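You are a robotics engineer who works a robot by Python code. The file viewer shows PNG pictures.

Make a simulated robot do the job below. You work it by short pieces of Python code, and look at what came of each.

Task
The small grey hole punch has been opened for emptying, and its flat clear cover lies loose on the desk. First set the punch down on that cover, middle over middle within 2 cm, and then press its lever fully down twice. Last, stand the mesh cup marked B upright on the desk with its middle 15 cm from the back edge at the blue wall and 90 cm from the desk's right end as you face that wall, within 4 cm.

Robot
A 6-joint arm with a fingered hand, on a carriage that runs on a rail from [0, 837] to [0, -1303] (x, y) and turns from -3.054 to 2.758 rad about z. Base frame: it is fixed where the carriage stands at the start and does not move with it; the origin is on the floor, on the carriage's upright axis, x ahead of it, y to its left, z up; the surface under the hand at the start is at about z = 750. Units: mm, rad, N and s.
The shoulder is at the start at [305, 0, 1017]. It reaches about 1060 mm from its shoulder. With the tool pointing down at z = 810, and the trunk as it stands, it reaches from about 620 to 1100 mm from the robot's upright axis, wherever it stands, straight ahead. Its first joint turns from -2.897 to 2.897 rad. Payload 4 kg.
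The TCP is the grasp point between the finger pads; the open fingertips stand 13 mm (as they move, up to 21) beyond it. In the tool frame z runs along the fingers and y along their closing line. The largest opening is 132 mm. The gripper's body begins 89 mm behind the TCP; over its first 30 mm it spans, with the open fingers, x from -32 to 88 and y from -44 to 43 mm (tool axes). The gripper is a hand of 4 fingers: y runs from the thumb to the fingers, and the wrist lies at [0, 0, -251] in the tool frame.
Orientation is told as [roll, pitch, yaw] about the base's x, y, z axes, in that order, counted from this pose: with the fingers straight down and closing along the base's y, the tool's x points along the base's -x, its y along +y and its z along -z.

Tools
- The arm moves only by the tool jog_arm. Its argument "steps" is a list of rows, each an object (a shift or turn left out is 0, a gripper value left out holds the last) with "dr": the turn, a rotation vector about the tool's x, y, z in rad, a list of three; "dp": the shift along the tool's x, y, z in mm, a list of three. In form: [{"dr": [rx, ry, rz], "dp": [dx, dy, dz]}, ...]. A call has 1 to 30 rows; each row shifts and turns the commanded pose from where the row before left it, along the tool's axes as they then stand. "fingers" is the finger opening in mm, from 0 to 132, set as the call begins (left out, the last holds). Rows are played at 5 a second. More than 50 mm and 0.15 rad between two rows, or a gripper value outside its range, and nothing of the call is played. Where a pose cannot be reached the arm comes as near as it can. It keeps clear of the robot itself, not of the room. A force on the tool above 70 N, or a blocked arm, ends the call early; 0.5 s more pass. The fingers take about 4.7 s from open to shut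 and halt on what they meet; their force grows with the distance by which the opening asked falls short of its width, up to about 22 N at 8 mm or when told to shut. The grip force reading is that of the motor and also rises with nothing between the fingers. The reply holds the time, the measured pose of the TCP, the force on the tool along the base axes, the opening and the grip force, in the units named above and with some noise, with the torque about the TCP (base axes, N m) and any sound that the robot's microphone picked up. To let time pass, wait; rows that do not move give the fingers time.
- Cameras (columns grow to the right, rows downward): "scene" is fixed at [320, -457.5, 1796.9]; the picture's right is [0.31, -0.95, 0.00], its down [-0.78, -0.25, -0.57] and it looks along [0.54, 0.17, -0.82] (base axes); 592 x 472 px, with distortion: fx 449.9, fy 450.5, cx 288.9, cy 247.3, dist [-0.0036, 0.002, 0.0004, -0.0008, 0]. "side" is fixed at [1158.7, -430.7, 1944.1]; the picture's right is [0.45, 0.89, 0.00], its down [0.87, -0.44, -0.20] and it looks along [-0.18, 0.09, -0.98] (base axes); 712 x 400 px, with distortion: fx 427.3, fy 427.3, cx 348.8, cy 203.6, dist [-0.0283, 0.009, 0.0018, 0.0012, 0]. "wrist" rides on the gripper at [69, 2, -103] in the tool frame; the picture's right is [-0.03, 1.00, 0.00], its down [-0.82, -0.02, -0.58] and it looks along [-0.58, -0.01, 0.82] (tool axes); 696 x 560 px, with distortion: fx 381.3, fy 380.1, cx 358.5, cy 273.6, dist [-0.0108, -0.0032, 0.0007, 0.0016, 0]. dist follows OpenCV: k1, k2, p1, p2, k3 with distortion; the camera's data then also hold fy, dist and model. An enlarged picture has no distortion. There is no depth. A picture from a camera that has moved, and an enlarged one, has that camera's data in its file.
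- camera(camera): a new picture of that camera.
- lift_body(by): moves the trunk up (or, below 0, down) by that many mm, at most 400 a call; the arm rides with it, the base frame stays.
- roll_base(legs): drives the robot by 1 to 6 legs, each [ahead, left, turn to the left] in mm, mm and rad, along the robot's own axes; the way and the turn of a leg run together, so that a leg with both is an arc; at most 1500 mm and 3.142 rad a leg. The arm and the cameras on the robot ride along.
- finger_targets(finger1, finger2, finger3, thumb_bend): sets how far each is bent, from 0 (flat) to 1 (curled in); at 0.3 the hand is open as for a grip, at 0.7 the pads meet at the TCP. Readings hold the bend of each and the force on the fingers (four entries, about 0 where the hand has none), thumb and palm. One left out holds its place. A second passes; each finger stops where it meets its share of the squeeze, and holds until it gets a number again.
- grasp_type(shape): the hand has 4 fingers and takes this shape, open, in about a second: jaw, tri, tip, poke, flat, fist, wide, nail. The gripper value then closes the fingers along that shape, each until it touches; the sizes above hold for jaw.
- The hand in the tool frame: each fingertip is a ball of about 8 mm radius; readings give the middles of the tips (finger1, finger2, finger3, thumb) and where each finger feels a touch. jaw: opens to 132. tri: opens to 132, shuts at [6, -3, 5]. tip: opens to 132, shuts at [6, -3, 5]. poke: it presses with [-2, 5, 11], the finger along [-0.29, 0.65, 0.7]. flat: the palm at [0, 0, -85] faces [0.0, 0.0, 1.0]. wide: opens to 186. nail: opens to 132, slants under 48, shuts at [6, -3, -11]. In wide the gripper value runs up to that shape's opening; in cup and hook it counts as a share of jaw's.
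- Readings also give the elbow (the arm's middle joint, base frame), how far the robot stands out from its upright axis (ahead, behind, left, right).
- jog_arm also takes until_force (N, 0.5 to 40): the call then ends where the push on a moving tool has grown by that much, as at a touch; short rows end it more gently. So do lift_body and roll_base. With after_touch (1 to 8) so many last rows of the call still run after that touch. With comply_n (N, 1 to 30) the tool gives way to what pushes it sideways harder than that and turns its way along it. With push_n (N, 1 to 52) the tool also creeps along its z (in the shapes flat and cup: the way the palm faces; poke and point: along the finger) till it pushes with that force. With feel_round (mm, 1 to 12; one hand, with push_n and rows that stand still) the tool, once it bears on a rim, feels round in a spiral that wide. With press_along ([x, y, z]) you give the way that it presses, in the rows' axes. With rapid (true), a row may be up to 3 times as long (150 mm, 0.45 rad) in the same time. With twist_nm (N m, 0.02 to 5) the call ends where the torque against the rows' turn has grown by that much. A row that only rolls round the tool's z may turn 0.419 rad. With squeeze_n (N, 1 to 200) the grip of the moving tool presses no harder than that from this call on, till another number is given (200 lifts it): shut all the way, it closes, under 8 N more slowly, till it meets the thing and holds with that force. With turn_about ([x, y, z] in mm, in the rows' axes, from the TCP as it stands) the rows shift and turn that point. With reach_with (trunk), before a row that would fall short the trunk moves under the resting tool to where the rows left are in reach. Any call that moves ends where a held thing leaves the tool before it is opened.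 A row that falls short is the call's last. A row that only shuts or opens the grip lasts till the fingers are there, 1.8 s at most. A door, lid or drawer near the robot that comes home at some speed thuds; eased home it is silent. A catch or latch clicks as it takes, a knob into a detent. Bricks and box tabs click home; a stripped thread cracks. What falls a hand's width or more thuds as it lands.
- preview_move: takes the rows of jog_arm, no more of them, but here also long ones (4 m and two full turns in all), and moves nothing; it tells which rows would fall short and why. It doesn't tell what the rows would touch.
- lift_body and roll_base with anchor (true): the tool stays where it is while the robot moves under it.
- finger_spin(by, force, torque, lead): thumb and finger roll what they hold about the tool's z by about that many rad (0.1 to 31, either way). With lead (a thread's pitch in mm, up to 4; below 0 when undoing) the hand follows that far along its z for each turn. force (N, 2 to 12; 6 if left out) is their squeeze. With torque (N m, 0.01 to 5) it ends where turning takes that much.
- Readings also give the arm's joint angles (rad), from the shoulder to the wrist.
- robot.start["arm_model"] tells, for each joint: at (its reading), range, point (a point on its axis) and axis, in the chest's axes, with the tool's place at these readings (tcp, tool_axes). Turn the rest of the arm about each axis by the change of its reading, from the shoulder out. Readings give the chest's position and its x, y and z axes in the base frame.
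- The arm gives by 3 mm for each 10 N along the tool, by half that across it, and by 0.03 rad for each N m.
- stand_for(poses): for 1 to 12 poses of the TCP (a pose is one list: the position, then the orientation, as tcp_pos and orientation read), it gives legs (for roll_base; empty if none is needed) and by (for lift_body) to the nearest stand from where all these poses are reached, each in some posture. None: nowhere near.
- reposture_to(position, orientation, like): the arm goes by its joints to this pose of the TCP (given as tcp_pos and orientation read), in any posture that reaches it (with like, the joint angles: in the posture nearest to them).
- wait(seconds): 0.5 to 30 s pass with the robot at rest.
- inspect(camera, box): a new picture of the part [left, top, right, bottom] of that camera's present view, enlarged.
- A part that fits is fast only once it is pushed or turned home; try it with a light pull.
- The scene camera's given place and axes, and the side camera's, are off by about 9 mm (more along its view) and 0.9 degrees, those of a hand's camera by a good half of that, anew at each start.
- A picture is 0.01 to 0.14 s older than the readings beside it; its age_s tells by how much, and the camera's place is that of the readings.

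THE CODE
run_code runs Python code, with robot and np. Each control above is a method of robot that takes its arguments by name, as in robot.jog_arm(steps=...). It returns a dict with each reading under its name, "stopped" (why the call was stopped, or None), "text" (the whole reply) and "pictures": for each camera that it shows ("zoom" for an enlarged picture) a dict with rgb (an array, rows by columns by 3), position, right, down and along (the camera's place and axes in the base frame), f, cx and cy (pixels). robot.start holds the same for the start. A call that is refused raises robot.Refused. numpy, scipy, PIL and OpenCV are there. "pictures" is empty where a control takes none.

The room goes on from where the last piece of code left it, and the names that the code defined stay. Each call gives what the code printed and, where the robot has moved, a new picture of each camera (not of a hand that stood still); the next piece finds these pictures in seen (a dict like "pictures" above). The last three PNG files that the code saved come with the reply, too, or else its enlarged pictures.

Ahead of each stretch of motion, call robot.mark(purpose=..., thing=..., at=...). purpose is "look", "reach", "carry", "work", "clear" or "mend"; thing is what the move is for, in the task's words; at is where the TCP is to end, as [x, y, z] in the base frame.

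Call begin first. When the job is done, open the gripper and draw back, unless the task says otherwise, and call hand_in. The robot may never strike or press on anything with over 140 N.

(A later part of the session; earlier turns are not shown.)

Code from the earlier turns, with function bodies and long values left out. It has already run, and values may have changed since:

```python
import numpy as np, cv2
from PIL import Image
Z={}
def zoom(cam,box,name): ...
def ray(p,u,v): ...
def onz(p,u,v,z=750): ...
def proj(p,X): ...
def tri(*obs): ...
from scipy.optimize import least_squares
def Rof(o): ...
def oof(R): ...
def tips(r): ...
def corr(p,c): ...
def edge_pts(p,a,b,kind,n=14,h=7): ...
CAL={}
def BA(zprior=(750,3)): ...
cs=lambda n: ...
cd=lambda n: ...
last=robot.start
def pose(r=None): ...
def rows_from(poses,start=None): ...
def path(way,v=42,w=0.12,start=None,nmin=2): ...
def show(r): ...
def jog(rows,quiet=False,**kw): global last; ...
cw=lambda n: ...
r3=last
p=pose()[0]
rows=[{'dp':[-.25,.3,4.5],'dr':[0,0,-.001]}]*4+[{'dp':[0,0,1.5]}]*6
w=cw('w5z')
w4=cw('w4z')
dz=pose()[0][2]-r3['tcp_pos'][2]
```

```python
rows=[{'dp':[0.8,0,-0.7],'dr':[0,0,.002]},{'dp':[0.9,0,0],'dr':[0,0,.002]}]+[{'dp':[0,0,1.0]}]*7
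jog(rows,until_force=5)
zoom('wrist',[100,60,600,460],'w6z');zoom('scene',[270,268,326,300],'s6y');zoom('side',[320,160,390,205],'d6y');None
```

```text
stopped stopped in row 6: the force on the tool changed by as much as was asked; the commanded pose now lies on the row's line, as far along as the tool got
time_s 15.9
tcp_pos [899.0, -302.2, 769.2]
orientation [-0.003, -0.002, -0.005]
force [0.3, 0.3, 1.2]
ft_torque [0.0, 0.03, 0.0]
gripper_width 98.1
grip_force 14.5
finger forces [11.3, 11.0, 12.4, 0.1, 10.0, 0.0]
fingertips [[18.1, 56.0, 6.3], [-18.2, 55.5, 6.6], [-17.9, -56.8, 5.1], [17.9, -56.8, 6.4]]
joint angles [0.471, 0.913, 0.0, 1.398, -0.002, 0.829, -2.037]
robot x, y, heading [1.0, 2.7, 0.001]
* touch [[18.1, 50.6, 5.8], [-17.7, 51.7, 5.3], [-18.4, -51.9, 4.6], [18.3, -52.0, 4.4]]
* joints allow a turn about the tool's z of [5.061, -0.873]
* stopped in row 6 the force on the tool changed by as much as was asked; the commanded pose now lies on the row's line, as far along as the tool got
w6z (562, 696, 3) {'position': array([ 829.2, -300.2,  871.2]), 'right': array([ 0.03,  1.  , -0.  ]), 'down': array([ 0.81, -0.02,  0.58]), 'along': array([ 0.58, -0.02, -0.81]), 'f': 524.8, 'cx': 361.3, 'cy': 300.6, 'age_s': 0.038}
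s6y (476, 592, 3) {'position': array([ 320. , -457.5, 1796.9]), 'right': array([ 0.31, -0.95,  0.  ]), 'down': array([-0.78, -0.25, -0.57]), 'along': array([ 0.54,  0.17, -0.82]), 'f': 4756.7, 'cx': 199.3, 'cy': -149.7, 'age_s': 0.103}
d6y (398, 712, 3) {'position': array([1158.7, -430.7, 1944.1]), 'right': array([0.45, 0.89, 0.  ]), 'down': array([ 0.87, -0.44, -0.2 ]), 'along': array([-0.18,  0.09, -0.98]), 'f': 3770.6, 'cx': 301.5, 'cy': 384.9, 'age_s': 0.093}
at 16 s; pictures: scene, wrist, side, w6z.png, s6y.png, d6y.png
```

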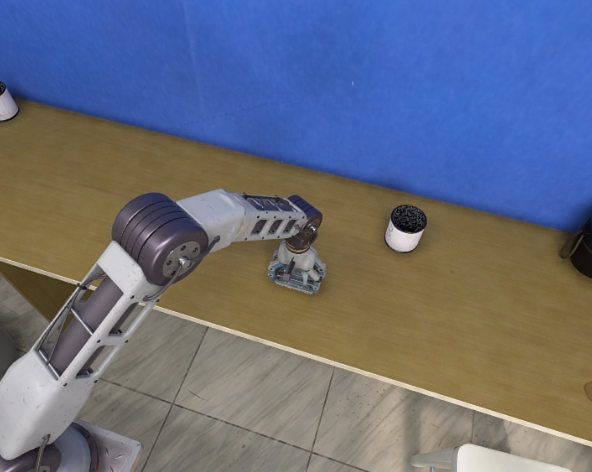

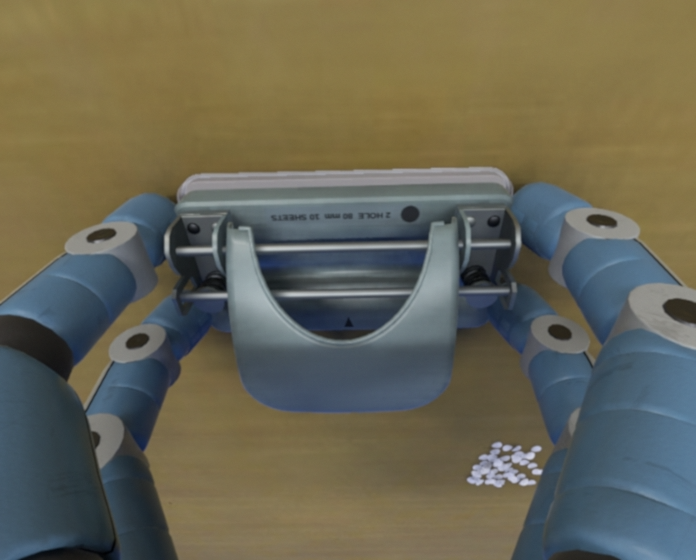

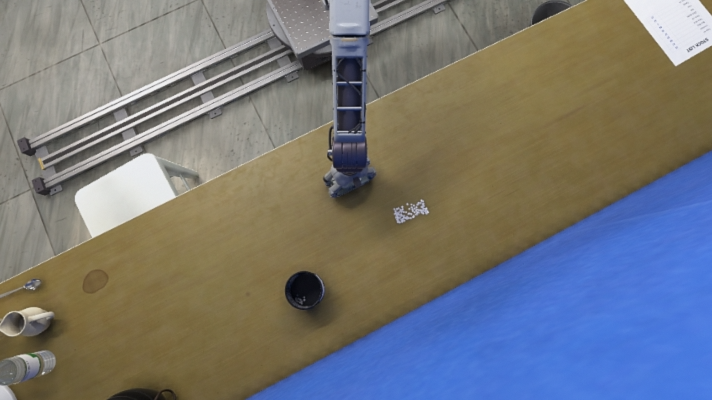

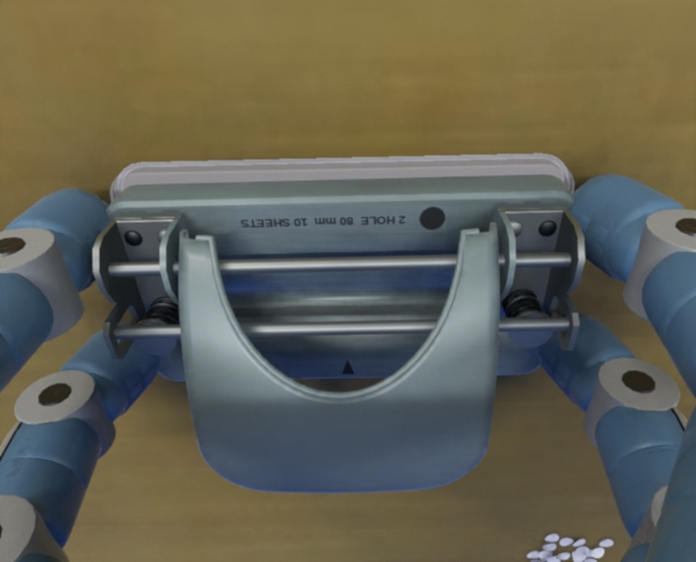

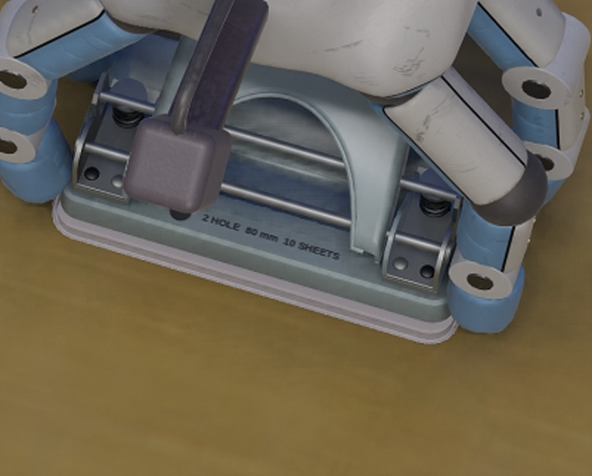

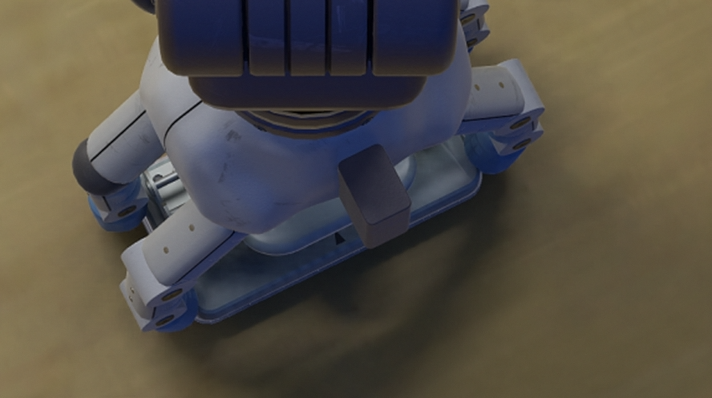

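```python
robot.mark(purpose='clear',thing='small grey hole punch',at=[899,-302,824])
jog([{}],fingers=114,squeeze_n=200,quiet=True);print(last['gripper_width'],last['finger forces'])
jog(path([([899,-302,824],[0,0,0])],v=25),quiet=True);r7=last
zoom('wrist',[200,100,520,360],'w7z')
robot.mark(purpose='reach',thing='lever of the hole punch',at=[922,-302,822])
jog(path([([912,-302,832],[0,0,-0.8]),([922,-302,824],[0,0,-1.571])],w=0.1),fingers=0)
r8=last
zoom('wrist',[180,100,520,400],'w8z');zoom('scene',[255,225,335,300],'s8z');None
```

```text
114.6 [0.0, 0.0, 0.1, 0.0, 0.0, 0.1]
w7z (562, 696, 3) {'position': array([ 828.7, -301.7,  925.4]), 'right': array([0.02, 1.  , 0.01]), 'down': array([ 0.81, -0.02,  0.58]), 'along': array([ 0.58, -0.01, -0.81]), 'f': 816.7, 'cx': 345.7, 'cy': 375.5, 'age_s': 0.051}
stopped None
time_s 22.9
tcp_pos [922.6, -302.2, 823.0]
orientation [-0.007, -0.005, -1.575]
force [-0.3, 0.1, 0.4]
ft_torque [-0.05, 0.01, 0.02]
gripper_width 3.6
grip_force 0.1
finger forces [0.1, 0.0, 0.0, 0.1, 0.0, 0.0]
fingertips [[18.3, 11.9, 5.3], [-18.5, 11.2, 5.8], [-18.4, -8.6, 5.5], [17.8, -10.3, 5.8]]
joint angles [0.452, 0.887, 0.0, 1.281, -0.009, 0.977, -0.443]
robot x, y, heading [1.0, 2.7, 0.001]
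* joints allow a turn about the tool's z of [3.316, -2.443]
w8z (562, 696, 3) {'position': array([ 924.9, -230.8,  924.9]), 'right': array([ 1.  , -0.03, -0.01]), 'down': array([-0.02, -0.81,  0.58]), 'along': array([-0.02, -0.58, -0.81]), 'f': 707.3, 'cx': 364.8, 'cy': 325.6, 'age_s': 0.02}
s8z (476, 592, 3) {'position': array([ 320. , -457.5, 1796.9]), 'right': array([ 0.31, -0.95,  0.  ]), 'down': array([-0.78, -0.25, -0.57]), 'along': array([ 0.54,  0.17, -0.82]), 'f': 2858.8, 'cx': 257.1, 'cy': 141.5, 'age_s': 0.085}
at 23 s; pictures: scene, wrist, side, w7z.png, w8z.png, s8z.png
```

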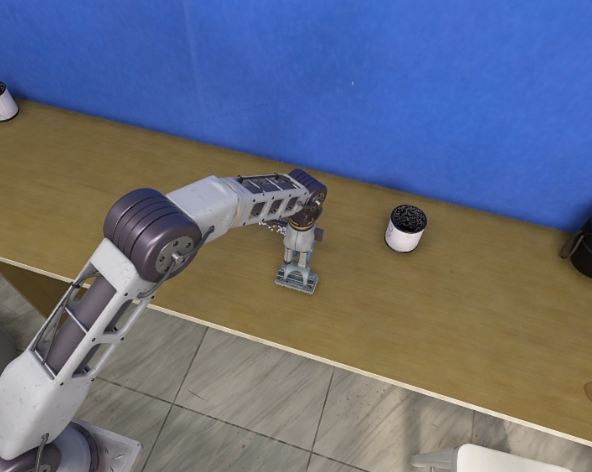

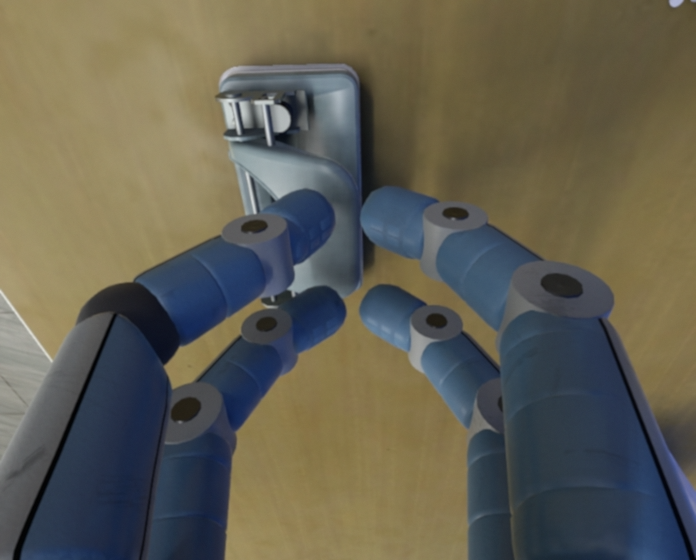

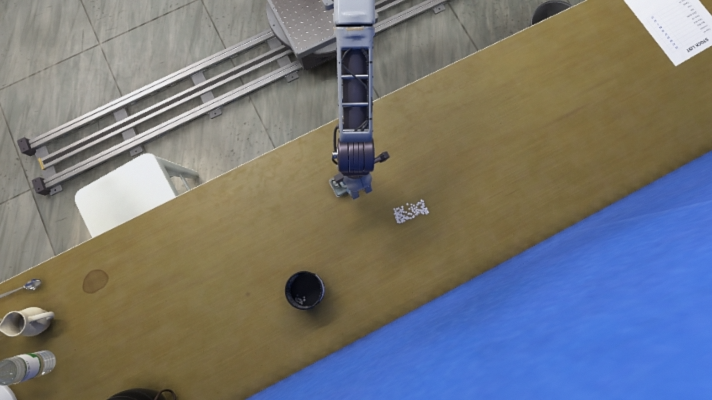

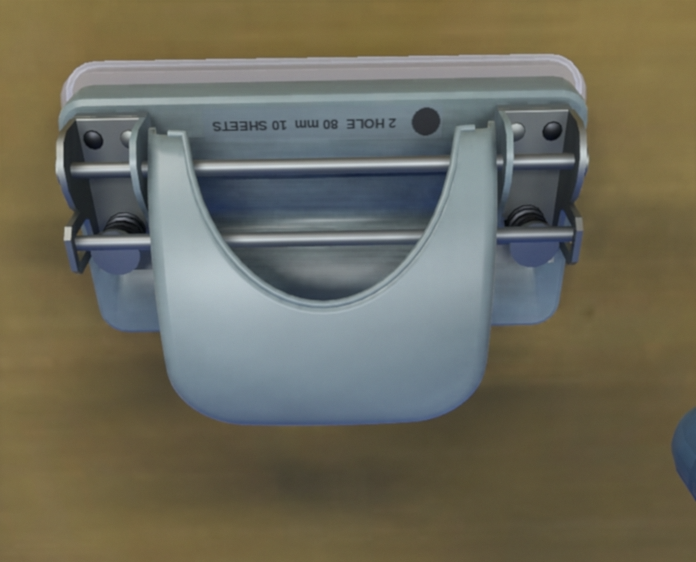

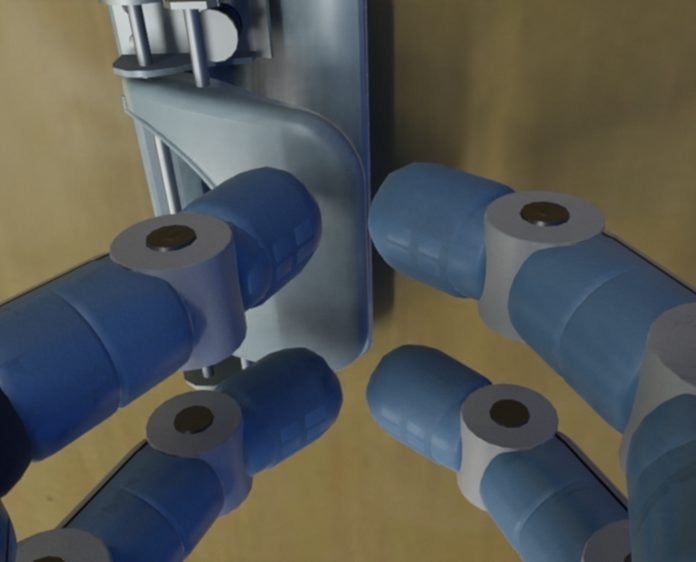

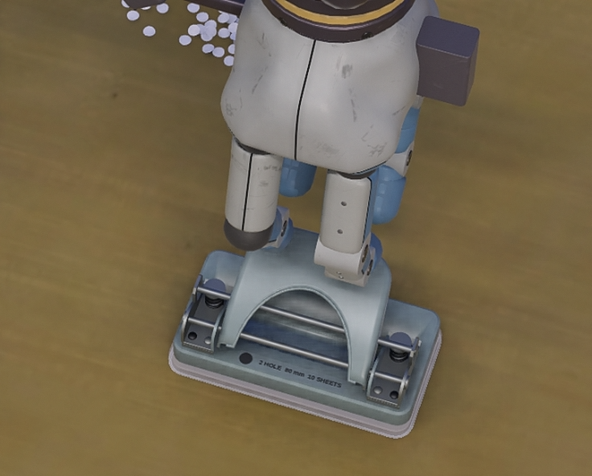

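```python
W8=seen['wrist'];w8=corr(W8,CAL['wrist']);w7=cw('w7z');s8=cs('s8z')
zoom('wrist',[200,50,380,195],'w8y');w8y=cw('w8y')
print('rod1L',tri((w8,234,93),(w7,588,162),(s8,183,314)))
print('rod2L',tri((w8,264,101),(w7,582,232),(s8,194,285)))
print('lever rear',[ (z,onz(w7,335,423,z)[0],onz(cw('w8z'),368,260,z)[0]) for z in (790,795,800)])
print('base rear',onz(w8,359,100,761),'base L',onz(w8,290,71,757),'cover L',onz(w8,290,65,752))
# side profile of lever (left flank) on plane y=-302+28.5
for q in [(235,143),(275,147),(300,151),(325,157),(345,168)]:
    o,d=ray(w8,*q);print(o+d*(-273.5-o[1])/d[1])
print(tips(r8))
```

```text
w8y (562, 696, 3) {'position': array([ 924.9, -230.8,  924.9]), 'right': array([ 1.  , -0.03, -0.01]), 'down': array([-0.02, -0.81,  0.58]), 'along': array([-0.02, -0.58, -0.81]), 'f': 1452.2, 'cx': 612.0, 'cy': 862.3, 'age_s': 0.02}
rod1L (array([ 883.47, -253.72,  776.73]), [0.2677297978765595, 0.2280893343593118, 0.2681570918400672])
rod2L (array([ 894.75, -254.95,  782.82]), [0.32490202907213295, 0.3921493182682653, 0.2103451414996067])
lever rear [(790, np.float64(932.9296129669667), np.float64(925.988498861713)), (795, np.float64(928.8379032517811), np.float64(926.1104182374715)), (800, np.float64(924.7461935365956), np.float64(926.23233761323))]
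base rear [ 926.53 -260.32  761.  ] base L [ 900.34 -249.9   757.  ] cover L [ 899.74 -248.46  752.  ]
[ 876.72 -273.5   767.34]
[ 894.11 -273.5   774.07]
[ 904.52 -273.5   779.73]
[ 914.41 -273.5   787.14]
[ 921.94 -273.5   798.45]
[[ 934.54 -283.98  817.53]
 [ 933.68 -320.78  817.21]
 [ 913.88 -320.59  817.65]
 [ 912.33 -284.39  817.18]]
at 23 s; pictures: w8y.png
```

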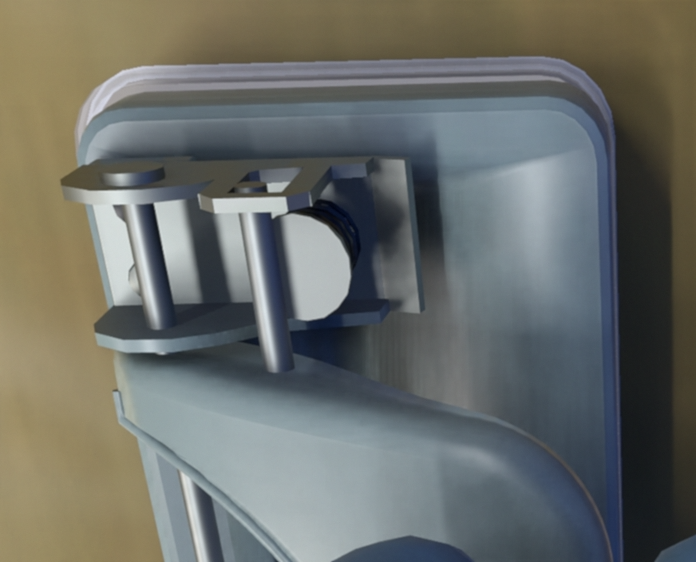

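```python
robot.mark(purpose='work',thing='lever of the hole punch',at=[922.6,-302.2,794])
jog([{'dp':[0,0,d]} for d in (4,5,4,4,4,3,2)])
r9=last
zoom('wrist',[160,40,420,250],'w9z');zoom('scene',[265,250,330,300],'s9z');None
```

```text
stopped None
time_s 24.8
tcp_pos [923.2, -302.3, 801.0]
orientation [-0.004, -0.004, -1.572]
force [1.1, 0.7, 7.5]
ft_torque [0.05, -0.02, 0.04]
gripper_width 0.2
grip_force 22.1
finger forces [0.0, 0.0, 0.0, 0.0, 0.1, 0.0]
fingertips [[17.2, 6.8, 5.6], [-18.3, 6.7, 6.5], [-18.0, -3.2, 3.6], [18.0, -2.6, 3.8]]
joint angles [0.452, 0.92, 0.0, 1.283, -0.007, 0.941, -0.447]
robot x, y, heading [1.0, 2.7, 0.001]
* joints allow a turn about the tool's z of [3.316, -2.443]
w9z (562, 696, 3) {'position': array([ 925. , -232.5,  902.9]), 'right': array([ 1.  , -0.03, -0.  ]), 'down': array([-0.02, -0.81,  0.58]), 'along': array([-0.02, -0.58, -0.81]), 'f': 1003.7, 'cx': 531.6, 'cy': 624.1, 'age_s': 0.047}
s9z (476, 592, 3) {'position': array([ 320. , -457.5, 1796.9]), 'right': array([ 0.31, -0.95,  0.  ]), 'down': array([-0.78, -0.25, -0.57]), 'along': array([ 0.54,  0.17, -0.82]), 'f': 4099.9, 'cx': 217.6, 'cy': -14.1, 'age_s': 0.112}
at 25 s; pictures: scene, wrist, side, w9z.png, s9z.png
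```

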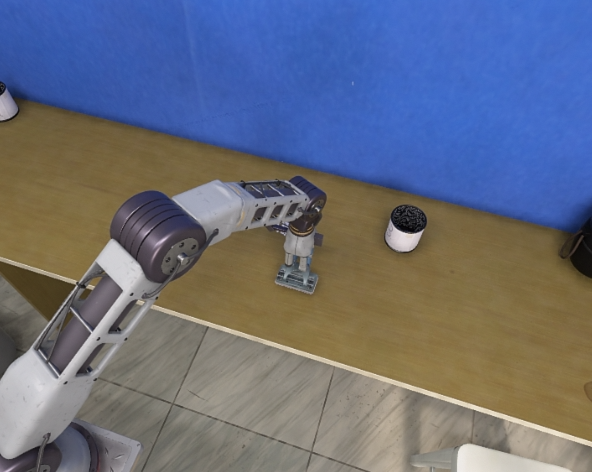

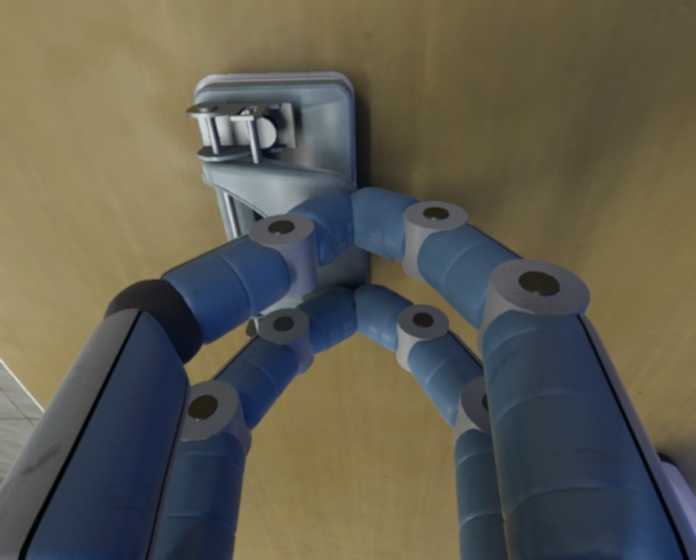

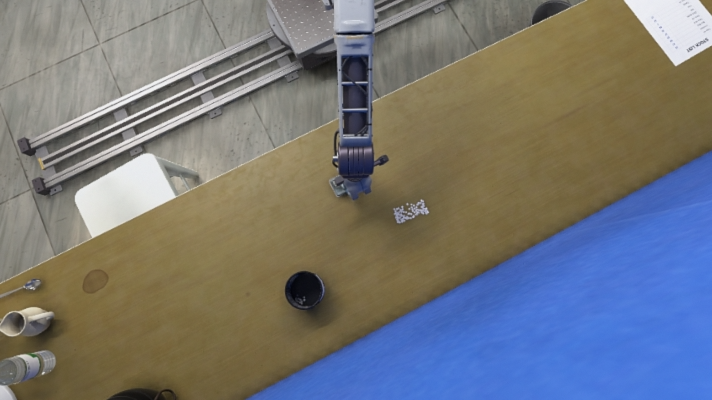

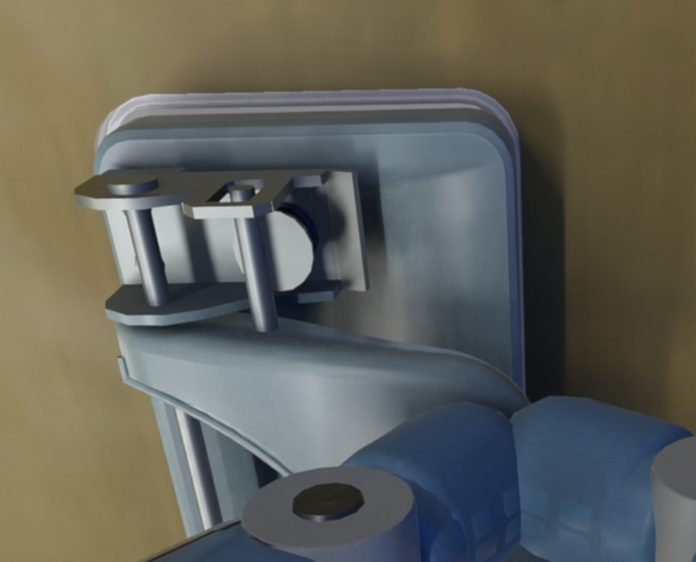

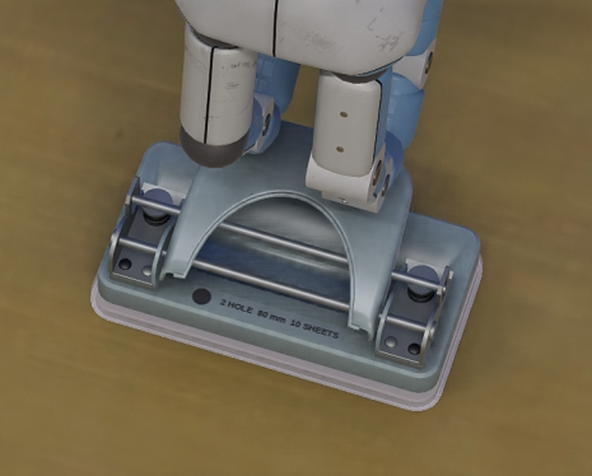

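```python
jog([{'dp':[0,-.4,d]} for d in (3,3,3,2)])
r10=last
zoom('wrist',[160,40,420,250],'w10z');zoom('scene',[265,250,330,300],'s10z');None
```

```text
stopped None
time_s 26.1
tcp_pos [922.4, -301.6, 793.1]
orientation [-0.002, -0.004, -1.572]
force [3.3, 2.1, 12.4]
ft_torque [0.08, 0.01, -0.02]
gripper_width 0.2
grip_force 14.1
finger forces [0.0, 0.0, 0.0, 0.0, 0.0, 0.0]
fingertips [[18.2, 7.7, 5.0], [-18.3, 6.7, 6.5], [-17.7, -3.1, 4.4], [18.0, -2.6, 3.8]]
joint angles [0.454, 0.927, 0.0, 1.292, -0.005, 0.923, -0.449]
robot x, y, heading [1.0, 2.7, 0.001]
* joints allow a turn about the tool's z of [3.316, -2.443]
* heard thud
w10z (562, 696, 3) {'position': array([ 924.1, -232.2,  893.5]), 'right': array([ 1.  , -0.03, -0.  ]), 'down': array([-0.02, -0.81,  0.58]), 'along': array([-0.02, -0.58, -0.81]), 'f': 1003.7, 'cx': 531.6, 'cy': 624.1, 'age_s': 0.042}
s10z (476, 592, 3) {'position': array([ 320. , -457.5, 1796.9]), 'right': array([ 0.31, -0.95,  0.  ]), 'down': array([-0.78, -0.25, -0.57]), 'along': array([ 0.54,  0.17, -0.82]), 'f': 4099.9, 'cx': 217.6, 'cy': -14.1, 'age_s': 0.073}
at 26 s; pictures: scene, wrist, side, w10z.png, s10z.png
```

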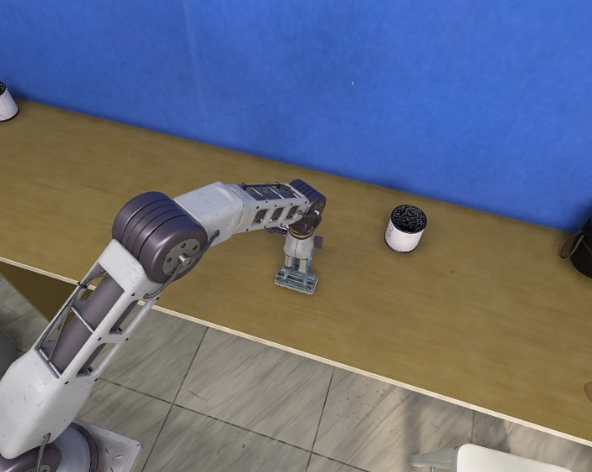

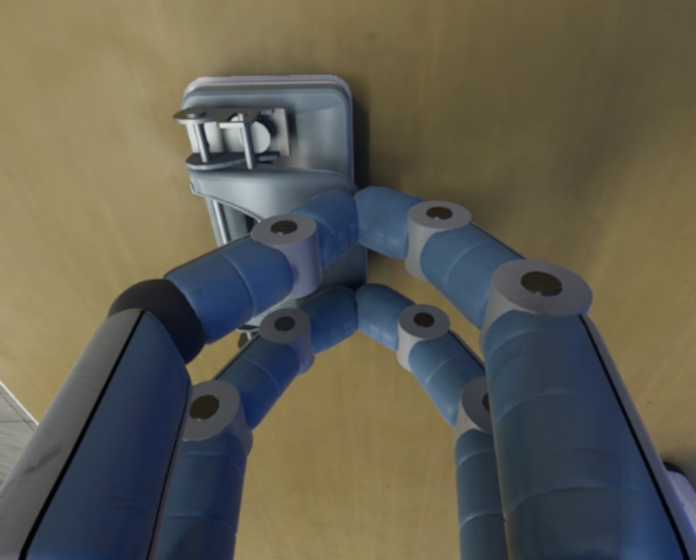

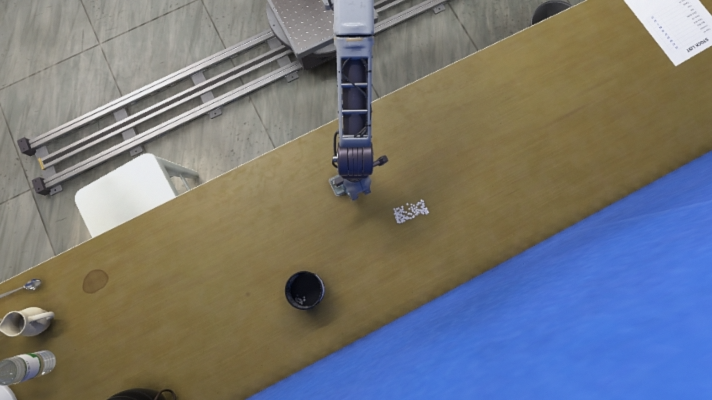

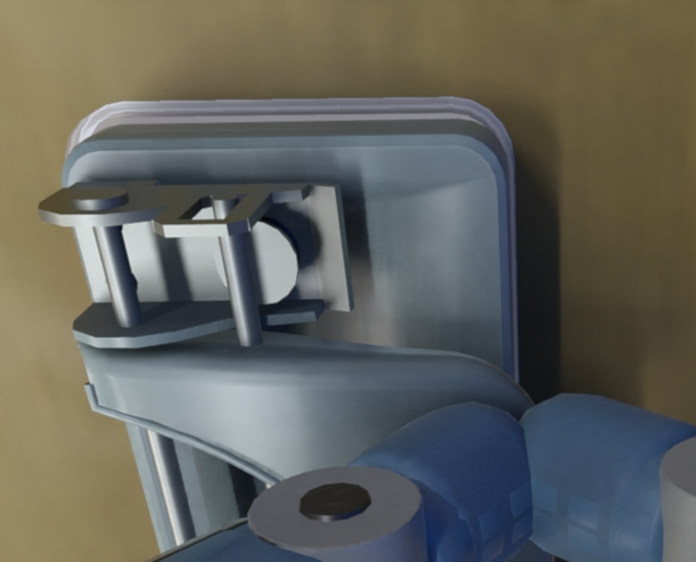

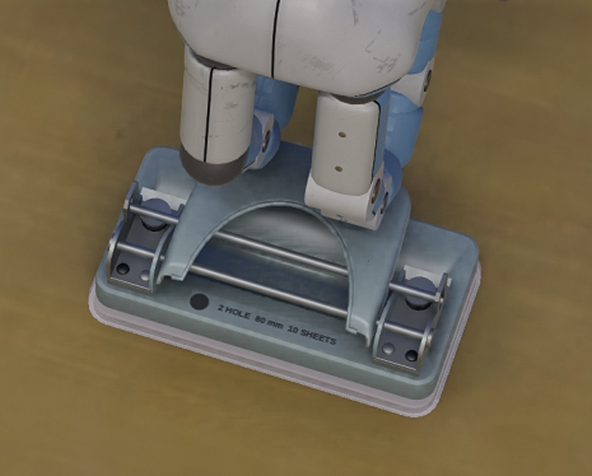

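```python
jog([{'dp':[0,.3,1.5]}]*2)
r11=last
zoom('wrist',[160,40,420,250],'w11z');zoom('scene',[265,250,330,300],'s11z');None
```

```text
stopped None
time_s 27.0
tcp_pos [921.3, -301.6, 793.5]
orientation [-0.004, -0.004, -1.572]
force [-1.6, 2.4, 17.6]
ft_torque [0.11, 0.08, 0.04]
gripper_width 0.2
grip_force 21.0
finger forces [0.1, 0.0, 0.0, 0.0, 0.0, 0.0]
fingertips [[18.2, 7.7, 5.0], [-18.3, 6.7, 6.5], [-17.7, -2.1, 3.4], [18.3, -0.4, 2.6]]
joint angles [0.454, 0.93, 0.0, 1.29, -0.005, 0.925, -0.449]
robot x, y, heading [1.0, 2.7, 0.001]
* joints allow a turn about the tool's z of [3.316, -2.443]
w11z (562, 696, 3) {'position': array([ 925.1, -231.4,  894.3]), 'right': array([ 1.  , -0.03, -0.01]), 'down': array([-0.02, -0.81,  0.58]), 'along': array([-0.02, -0.58, -0.81]), 'f': 1003.7, 'cx': 531.6, 'cy': 624.1, 'age_s': 0.039}
s11z (476, 592, 3) {'position': array([ 320. , -457.5, 1796.9]), 'right': array([ 0.31, -0.95,  0.  ]), 'down': array([-0.78, -0.25, -0.57]), 'along': array([ 0.54,  0.17, -0.82]), 'f': 4099.9, 'cx': 217.6, 'cy': -14.1, 'age_s': 0.104}
at 27 s; pictures: scene, wrist, side, w11z.png, s11z.png
```

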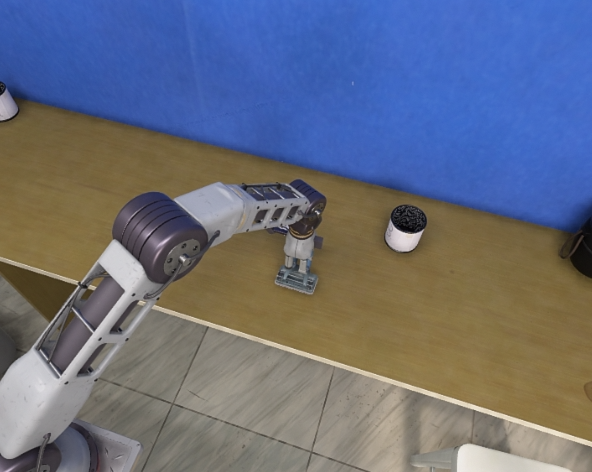

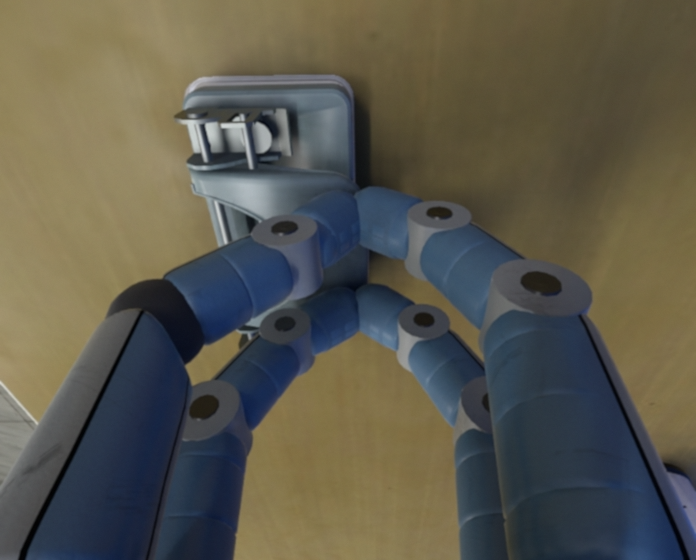

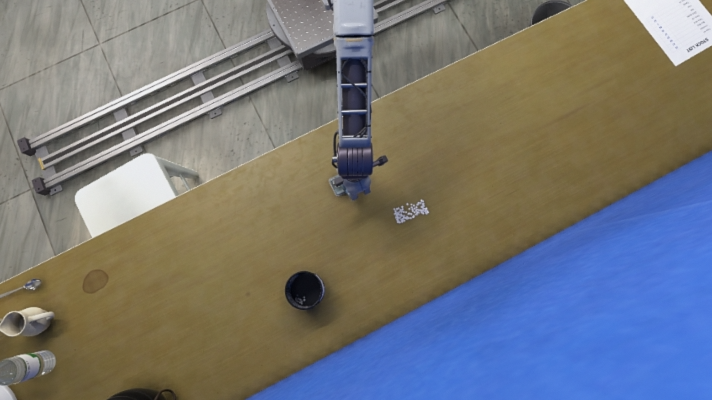

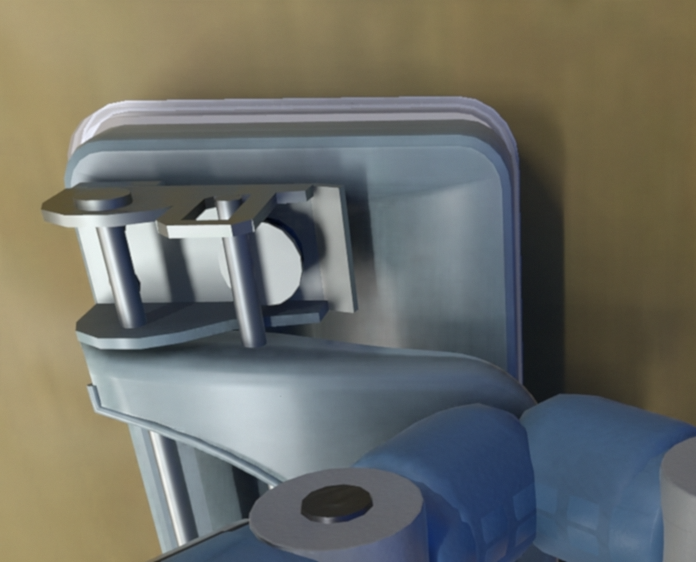

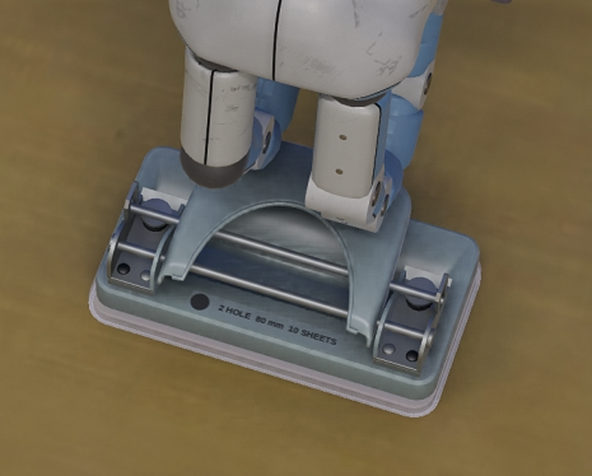

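```python
robot.mark(purpose='work',thing='lever of the hole punch',at=[921.5,-302,819])
jog([{'dp':[0,0,-d]} for d in (6,9,9,7,4)])
zoom('scene',[265,250,330,300],'s12z')
robot.mark(purpose='work',thing='lever of the hole punch',at=[921.5,-302,793])
jog([{'dp':[0,0,d]} for d in (5,6,6,6,5,4,2,1.5)])
r13=last
zoom('wrist',[160,40,420,250],'w13z');zoom('scene',[265,250,330,300],'s13z');None
```

```text
stopped None
time_s 28.5
tcp_pos [920.8, -302.2, 819.0]
orientation [-0.008, -0.005, -1.574]
force [0.0, 0.3, -0.6]
ft_torque [0.0, 0.02, 0.01]
gripper_width 0.2
grip_force 12.1
finger forces [0.0, 0.1, 0.0, 0.0, 0.0, 0.1]
fingertips [[18.2, 7.7, 5.0], [-18.3, 6.7, 6.5], [-18.3, -2.9, 3.8], [18.1, -1.7, 3.4]]
joint angles [0.454, 0.892, 0.0, 1.286, -0.009, 0.967, -0.447]
robot x, y, heading [1.0, 2.7, 0.001]
* joints allow a turn about the tool's z of [3.316, -2.443]
s12z (476, 592, 3) {'position': array([ 320. , -457.5, 1796.9]), 'right': array([ 0.31, -0.95,  0.  ]), 'down': array([-0.78, -0.25, -0.57]), 'along': array([ 0.54,  0.17, -0.82]), 'f': 4099.9, 'cx': 217.6, 'cy': -14.1, 'age_s': 0.065}
stopped None
time_s 30.6
tcp_pos [923.0, -302.6, 791.8]
orientation [-0.002, -0.003, -1.573]
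force [0.3, 1.2, 17.2]
ft_torque [0.13, 0.02, 0.03]
gripper_width 0.2
grip_force 12.6
finger forces [0.1, 0.0, 0.0, 0.1, 24.8, 0.1]
fingertips [[18.0, 9.3, 5.4], [-17.8, 8.5, 6.5], [-18.3, -2.1, 3.5], [18.4, -0.8, 3.0]]
joint angles [0.454, 0.93, 0.0, 1.288, -0.005, 0.923, -0.45]
robot x, y, heading [1.0, 2.7, 0.001]
* touch [None, None, None, [16.4, 1.0, 7.8]]
* joints allow a turn about the tool's z of [3.316, -2.443]
* heard thud
w13z (562, 696, 3) {'position': array([ 925.4, -231.5,  893.9]), 'right': array([ 1.  , -0.03, -0.  ]), 'down': array([-0.02, -0.81,  0.58]), 'along': array([-0.02, -0.58, -0.81]), 'f': 1003.7, 'cx': 531.6, 'cy': 624.1, 'age_s': 0.026}
s13z (476, 592, 3) {'position': array([ 320. , -457.5, 1796.9]), 'right': array([ 0.31, -0.95,  0.  ]), 'down': array([-0.78, -0.25, -0.57]), 'along': array([ 0.54,  0.17, -0.82]), 'f': 4099.9, 'cx': 217.6, 'cy': -14.1, 'age_s': 0.091}
at 31 s; pictures: scene, wrist, side, s12z.png, w13z.png, s13z.png
```

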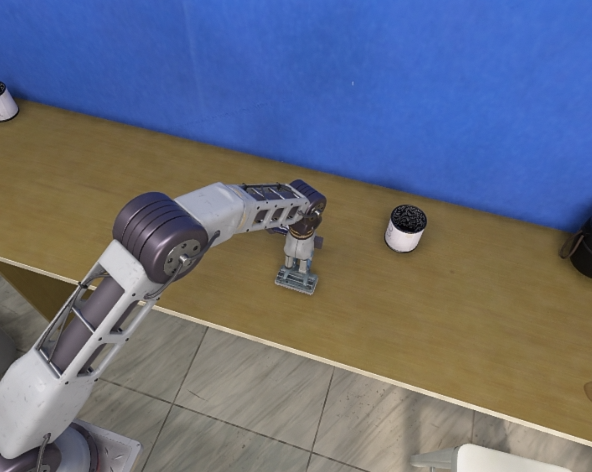

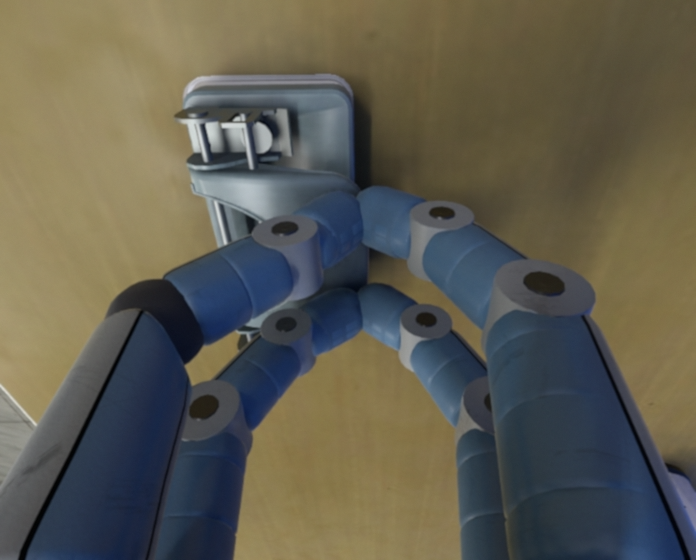

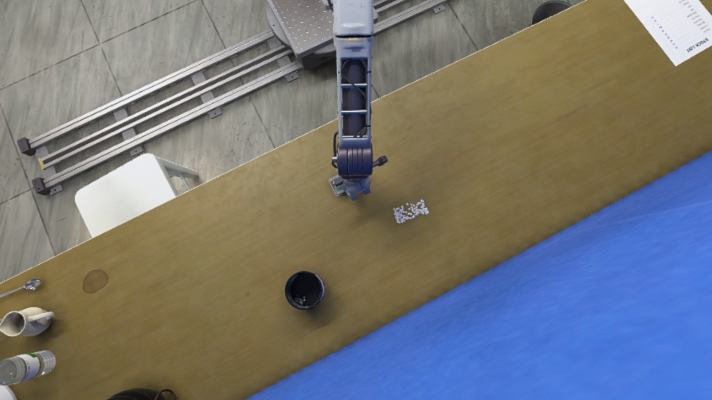

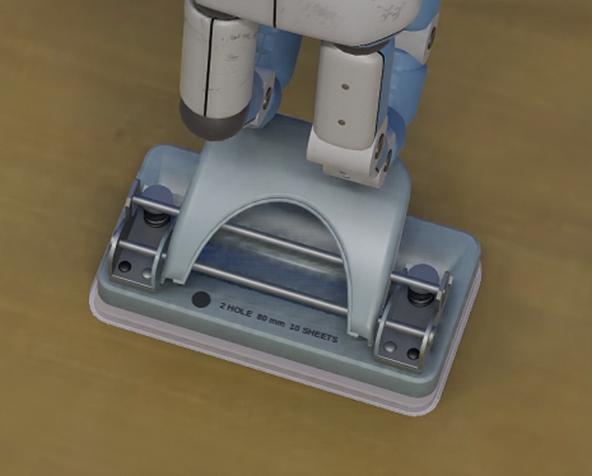

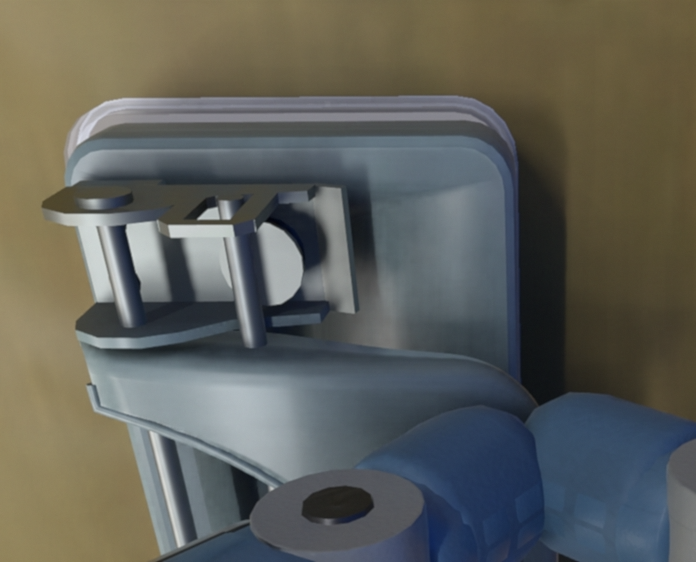

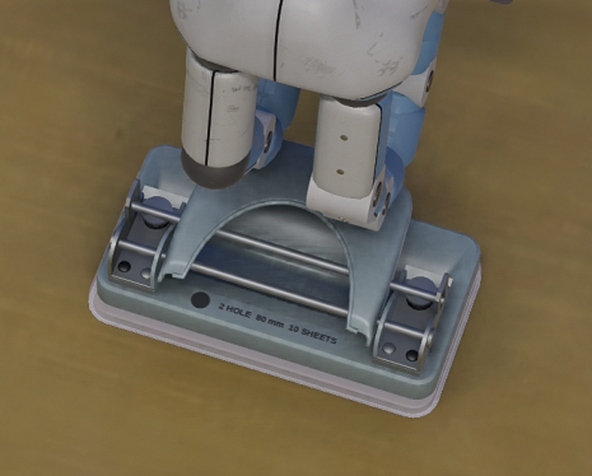

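```python
robot.mark(purpose='clear',thing='lever of the hole punch',at=[930,-302,1000])
st=(np.array([921.5,-302.2,783.5]),Rof([-0.006,-0.004,-1.573]))
rows=path([([921.5,-302.2,835],[0,0,-1.571]),([930,-302,1000],[0,-0.38,-1.571])],v=30,start=st)
jog(rows[:3],quiet=True)
jog(rows[3:],fingers=132)
r14=last
```

```text
stopped None
time_s 33.6
tcp_pos [928.6, -300.3, 999.6]
orientation [0.003, -0.379, -1.571]
force [0.2, 0.1, -0.5]
ft_torque [-0.02, 0.01, 0.02]
gripper_width 131.5
grip_force 0.1
finger forces [0.1, 0.1, 0.1, 0.0, 0.0, 0.1]
fingertips [[18.5, 74.3, 4.9], [-18.7, 73.7, 5.3], [-18.1, -73.7, 4.7], [18.0, -74.0, 5.3]]
joint angles [0.323, 0.656, 0.0, 1.274, -0.4, 1.115, -0.161]
robot x, y, heading [1.0, 2.7, 0.001]
* joints allow a turn about the tool's z of [3.142, -2.793]
at 34 s; pictures: scene, wrist, side
```

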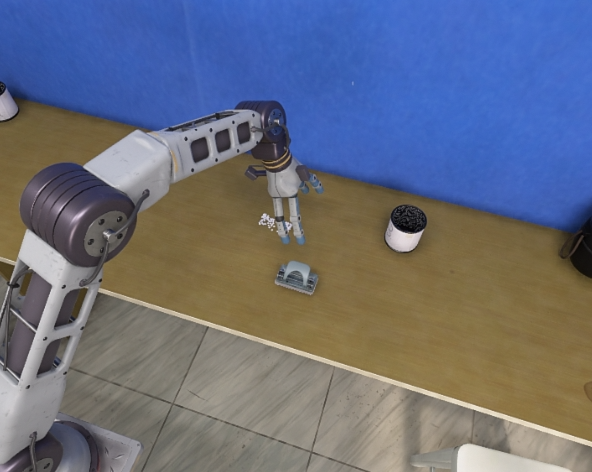

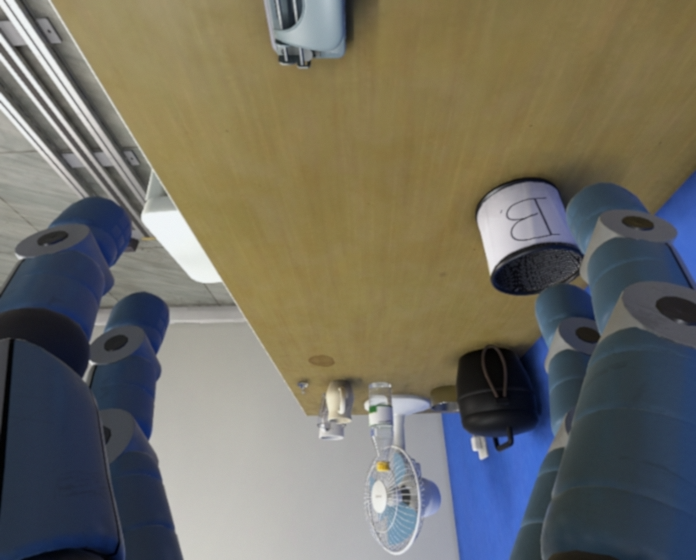

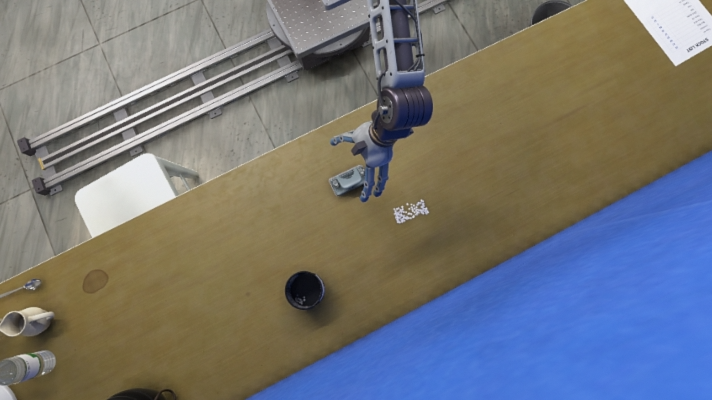

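```python
W14=seen['wrist']
zoom('wrist',[280,330,480,470],'w14a');zoom('wrist',[440,150,620,310],'w14b');zoom('side',[270,255,345,325],'d14c')
w=corr(W14,CAL['wrist'])
print('corner',onz(w,306,415,751),'stain',onz(w,321,361,751),onz(cd('d_right'),272,119,751),'spot',onz(w,443,274,751),onz(cd('d_right'),628,148,751),onz(cs('s_right'),338,126,751))
```

```text
w14a (562, 696, 3) {'position': array([ 931.1, -196.4, 1069.2]), 'right': array([ 1.  , -0.03,  0.01]), 'down': array([-0.02, -0.55,  0.84]), 'along': array([-0.01, -0.84, -0.55]), 'f': 1323.1, 'cx': 274.0, 'cy': -160.3, 'age_s': 0.048}
w14b (562, 696, 3) {'position': array([ 931.1, -196.4, 1069.2]), 'right': array([ 1.  , -0.03,  0.01]), 'down': array([-0.02, -0.55,  0.84]), 'along': array([-0.01, -0.84, -0.55]), 'f': 1328.4, 'cx': -251.4, 'cy': 434.7, 'age_s': 0.048}
d14c (398, 712, 3) {'position': array([1158.7, -430.7, 1944.1]), 'right': array([0.45, 0.89, 0.  ]), 'down': array([ 0.87, -0.44, -0.2 ]), 'along': array([-0.18,  0.09, -0.98]), 'f': 2420.1, 'cx': 590.6, 'cy': -291.2, 'age_s': 0.069}
corner [  706.66 -1641.81   751.  ] stain [  825.31 -1070.93   751.  ] [  831.55 -1064.68   751.  ] spot [1055.03 -693.6   751.  ] [1056.96 -697.19  751.  ] [1055.3  -696.79  751.  ]
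at 34 s; pictures: w14a.png, w14b.png, d14c.png
```

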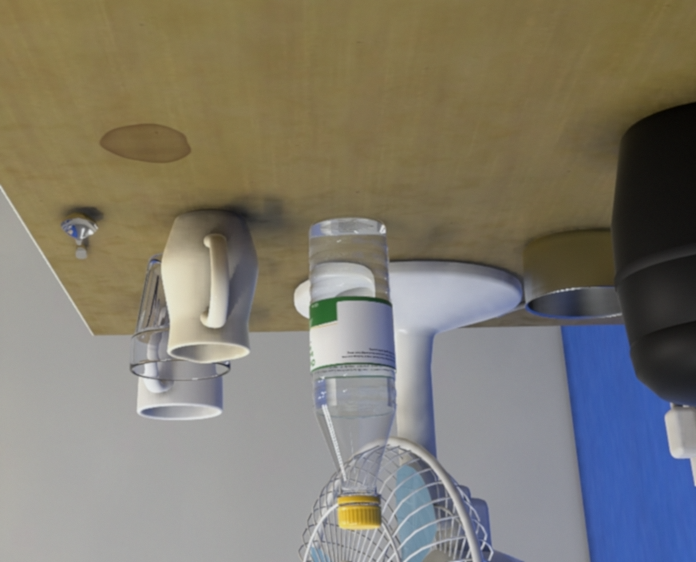

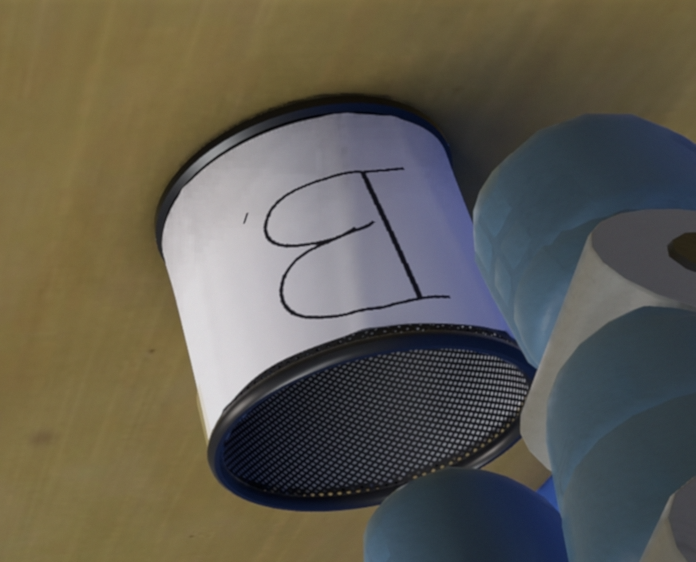

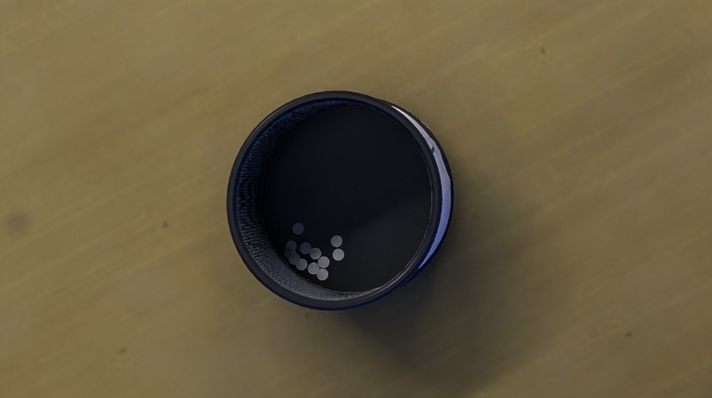

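```python
wa=cw('w14a');wb=cw('w14b');dr=cd('d_right');dc=cd('d14c');sc=cs('s_cup')
ZD=751.5
def centroid(p,poly):
    P=np.array([onz(p,*q,ZD)[:2] for q in poly],np.float32);m=cv2.moments(P);return np.array([m['m10']/m['m00'],m['m01']/m['m00']]),P.min(0),P.max(0)
print('stain side',centroid(dr,[(242,134),(245,115),(253,101),(268,93),(287,93),(298,100),(303,112),(299,124),(287,137),(268,146),(252,147),(245,143)]))
print('stain wrist',centroid(wa,[(100,143),(108,131),(128,125),(150,124),(172,127),(185,135),(191,150),(182,159),(160,163),(135,161),(110,153)]))
print('spot',onz(wb,41,438,ZD),onz(dc,16,222,ZD),'speck',onz(wb,152,351,ZD),onz(sc,424,417,ZD))
for q in [(93,335),(280,331),(480,327),(561,325)]: print('end',onz(wa,*q,ZD))
for q in [(2,190),(50,267)]: print('front',onz(wa,*q,ZD))
# cup rim
rim={'d':(dc,[(227,200),(335,91),(442,200),(335,309),(259,123),(259,277),(411,277)]),'s':(sc,[(174,165),(275,93),(403,200),(305,277),(215,243),(370,128)]),'w':(wb,[(208,455),(330,511),(250,497)])}
def res(x):
    return [np.linalg.norm(onz(p,*q,x[2])[:2]-x[:2])-x[3] for p,Q in rim.values() for q in Q]
s=least_squares(res,[1115,-540,850,46]);print('rim',s.x,s.fun)
bot=[(sc,(133,300)),(sc,(250,400)),(sc,(170,368)),(sc,(325,376)),(dc,(453,195)),(wb,(155,225)),(wb,(340,97)),(wb,(210,143))]
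s2_=least_squares(lambda x:[np.linalg.norm(onz(p,*q,753)[:2]-x[:2])-x[2] for p,q in bot],[1115,-540,46]);print('bottom',s2_.x,s2_.fun)
CUP=s.x
```

```text
stain side (array([  831.45, -1065.37]), array([  800.4 , -1103.25], dtype=float32), array([  859.83, -1028.2 ], dtype=float32))
stain wrist (array([  827.96, -1069.48]), array([  796.05, -1109.15], dtype=float32), array([  856.85, -1031.35], dtype=float32))
spot [1054.29 -694.38  751.5 ] [1056.4  -697.18  751.5 ] speck [1088.58 -630.81  751.5 ] [1089.   -632.61  751.5 ]
end [  707.3  -1650.92   751.5 ]
end [  905.12 -1648.16   751.5 ]
end [ 1115.04 -1646.53   751.5 ]
end [ 1199.36 -1644.1    751.5 ]
front [  709.32 -1162.38   751.5 ]
front [  708.14 -1379.31   751.5 ]
rim [1120.13 -545.49  845.88   48.13] [-0.14 -0.36 -0.01 -0.39  0.03 -0.94  0.4  -0.33 -0.17 -0.28  1.47 -0.16
  0.84  0.42  1.33 -1.7 ]
bottom [1119.11 -545.1    48.34] [-1.34  0.02 -1.32  0.27 -0.62 -0.27  1.77  1.48]
at 34 s; pictures: none, as the robot has not moved
```

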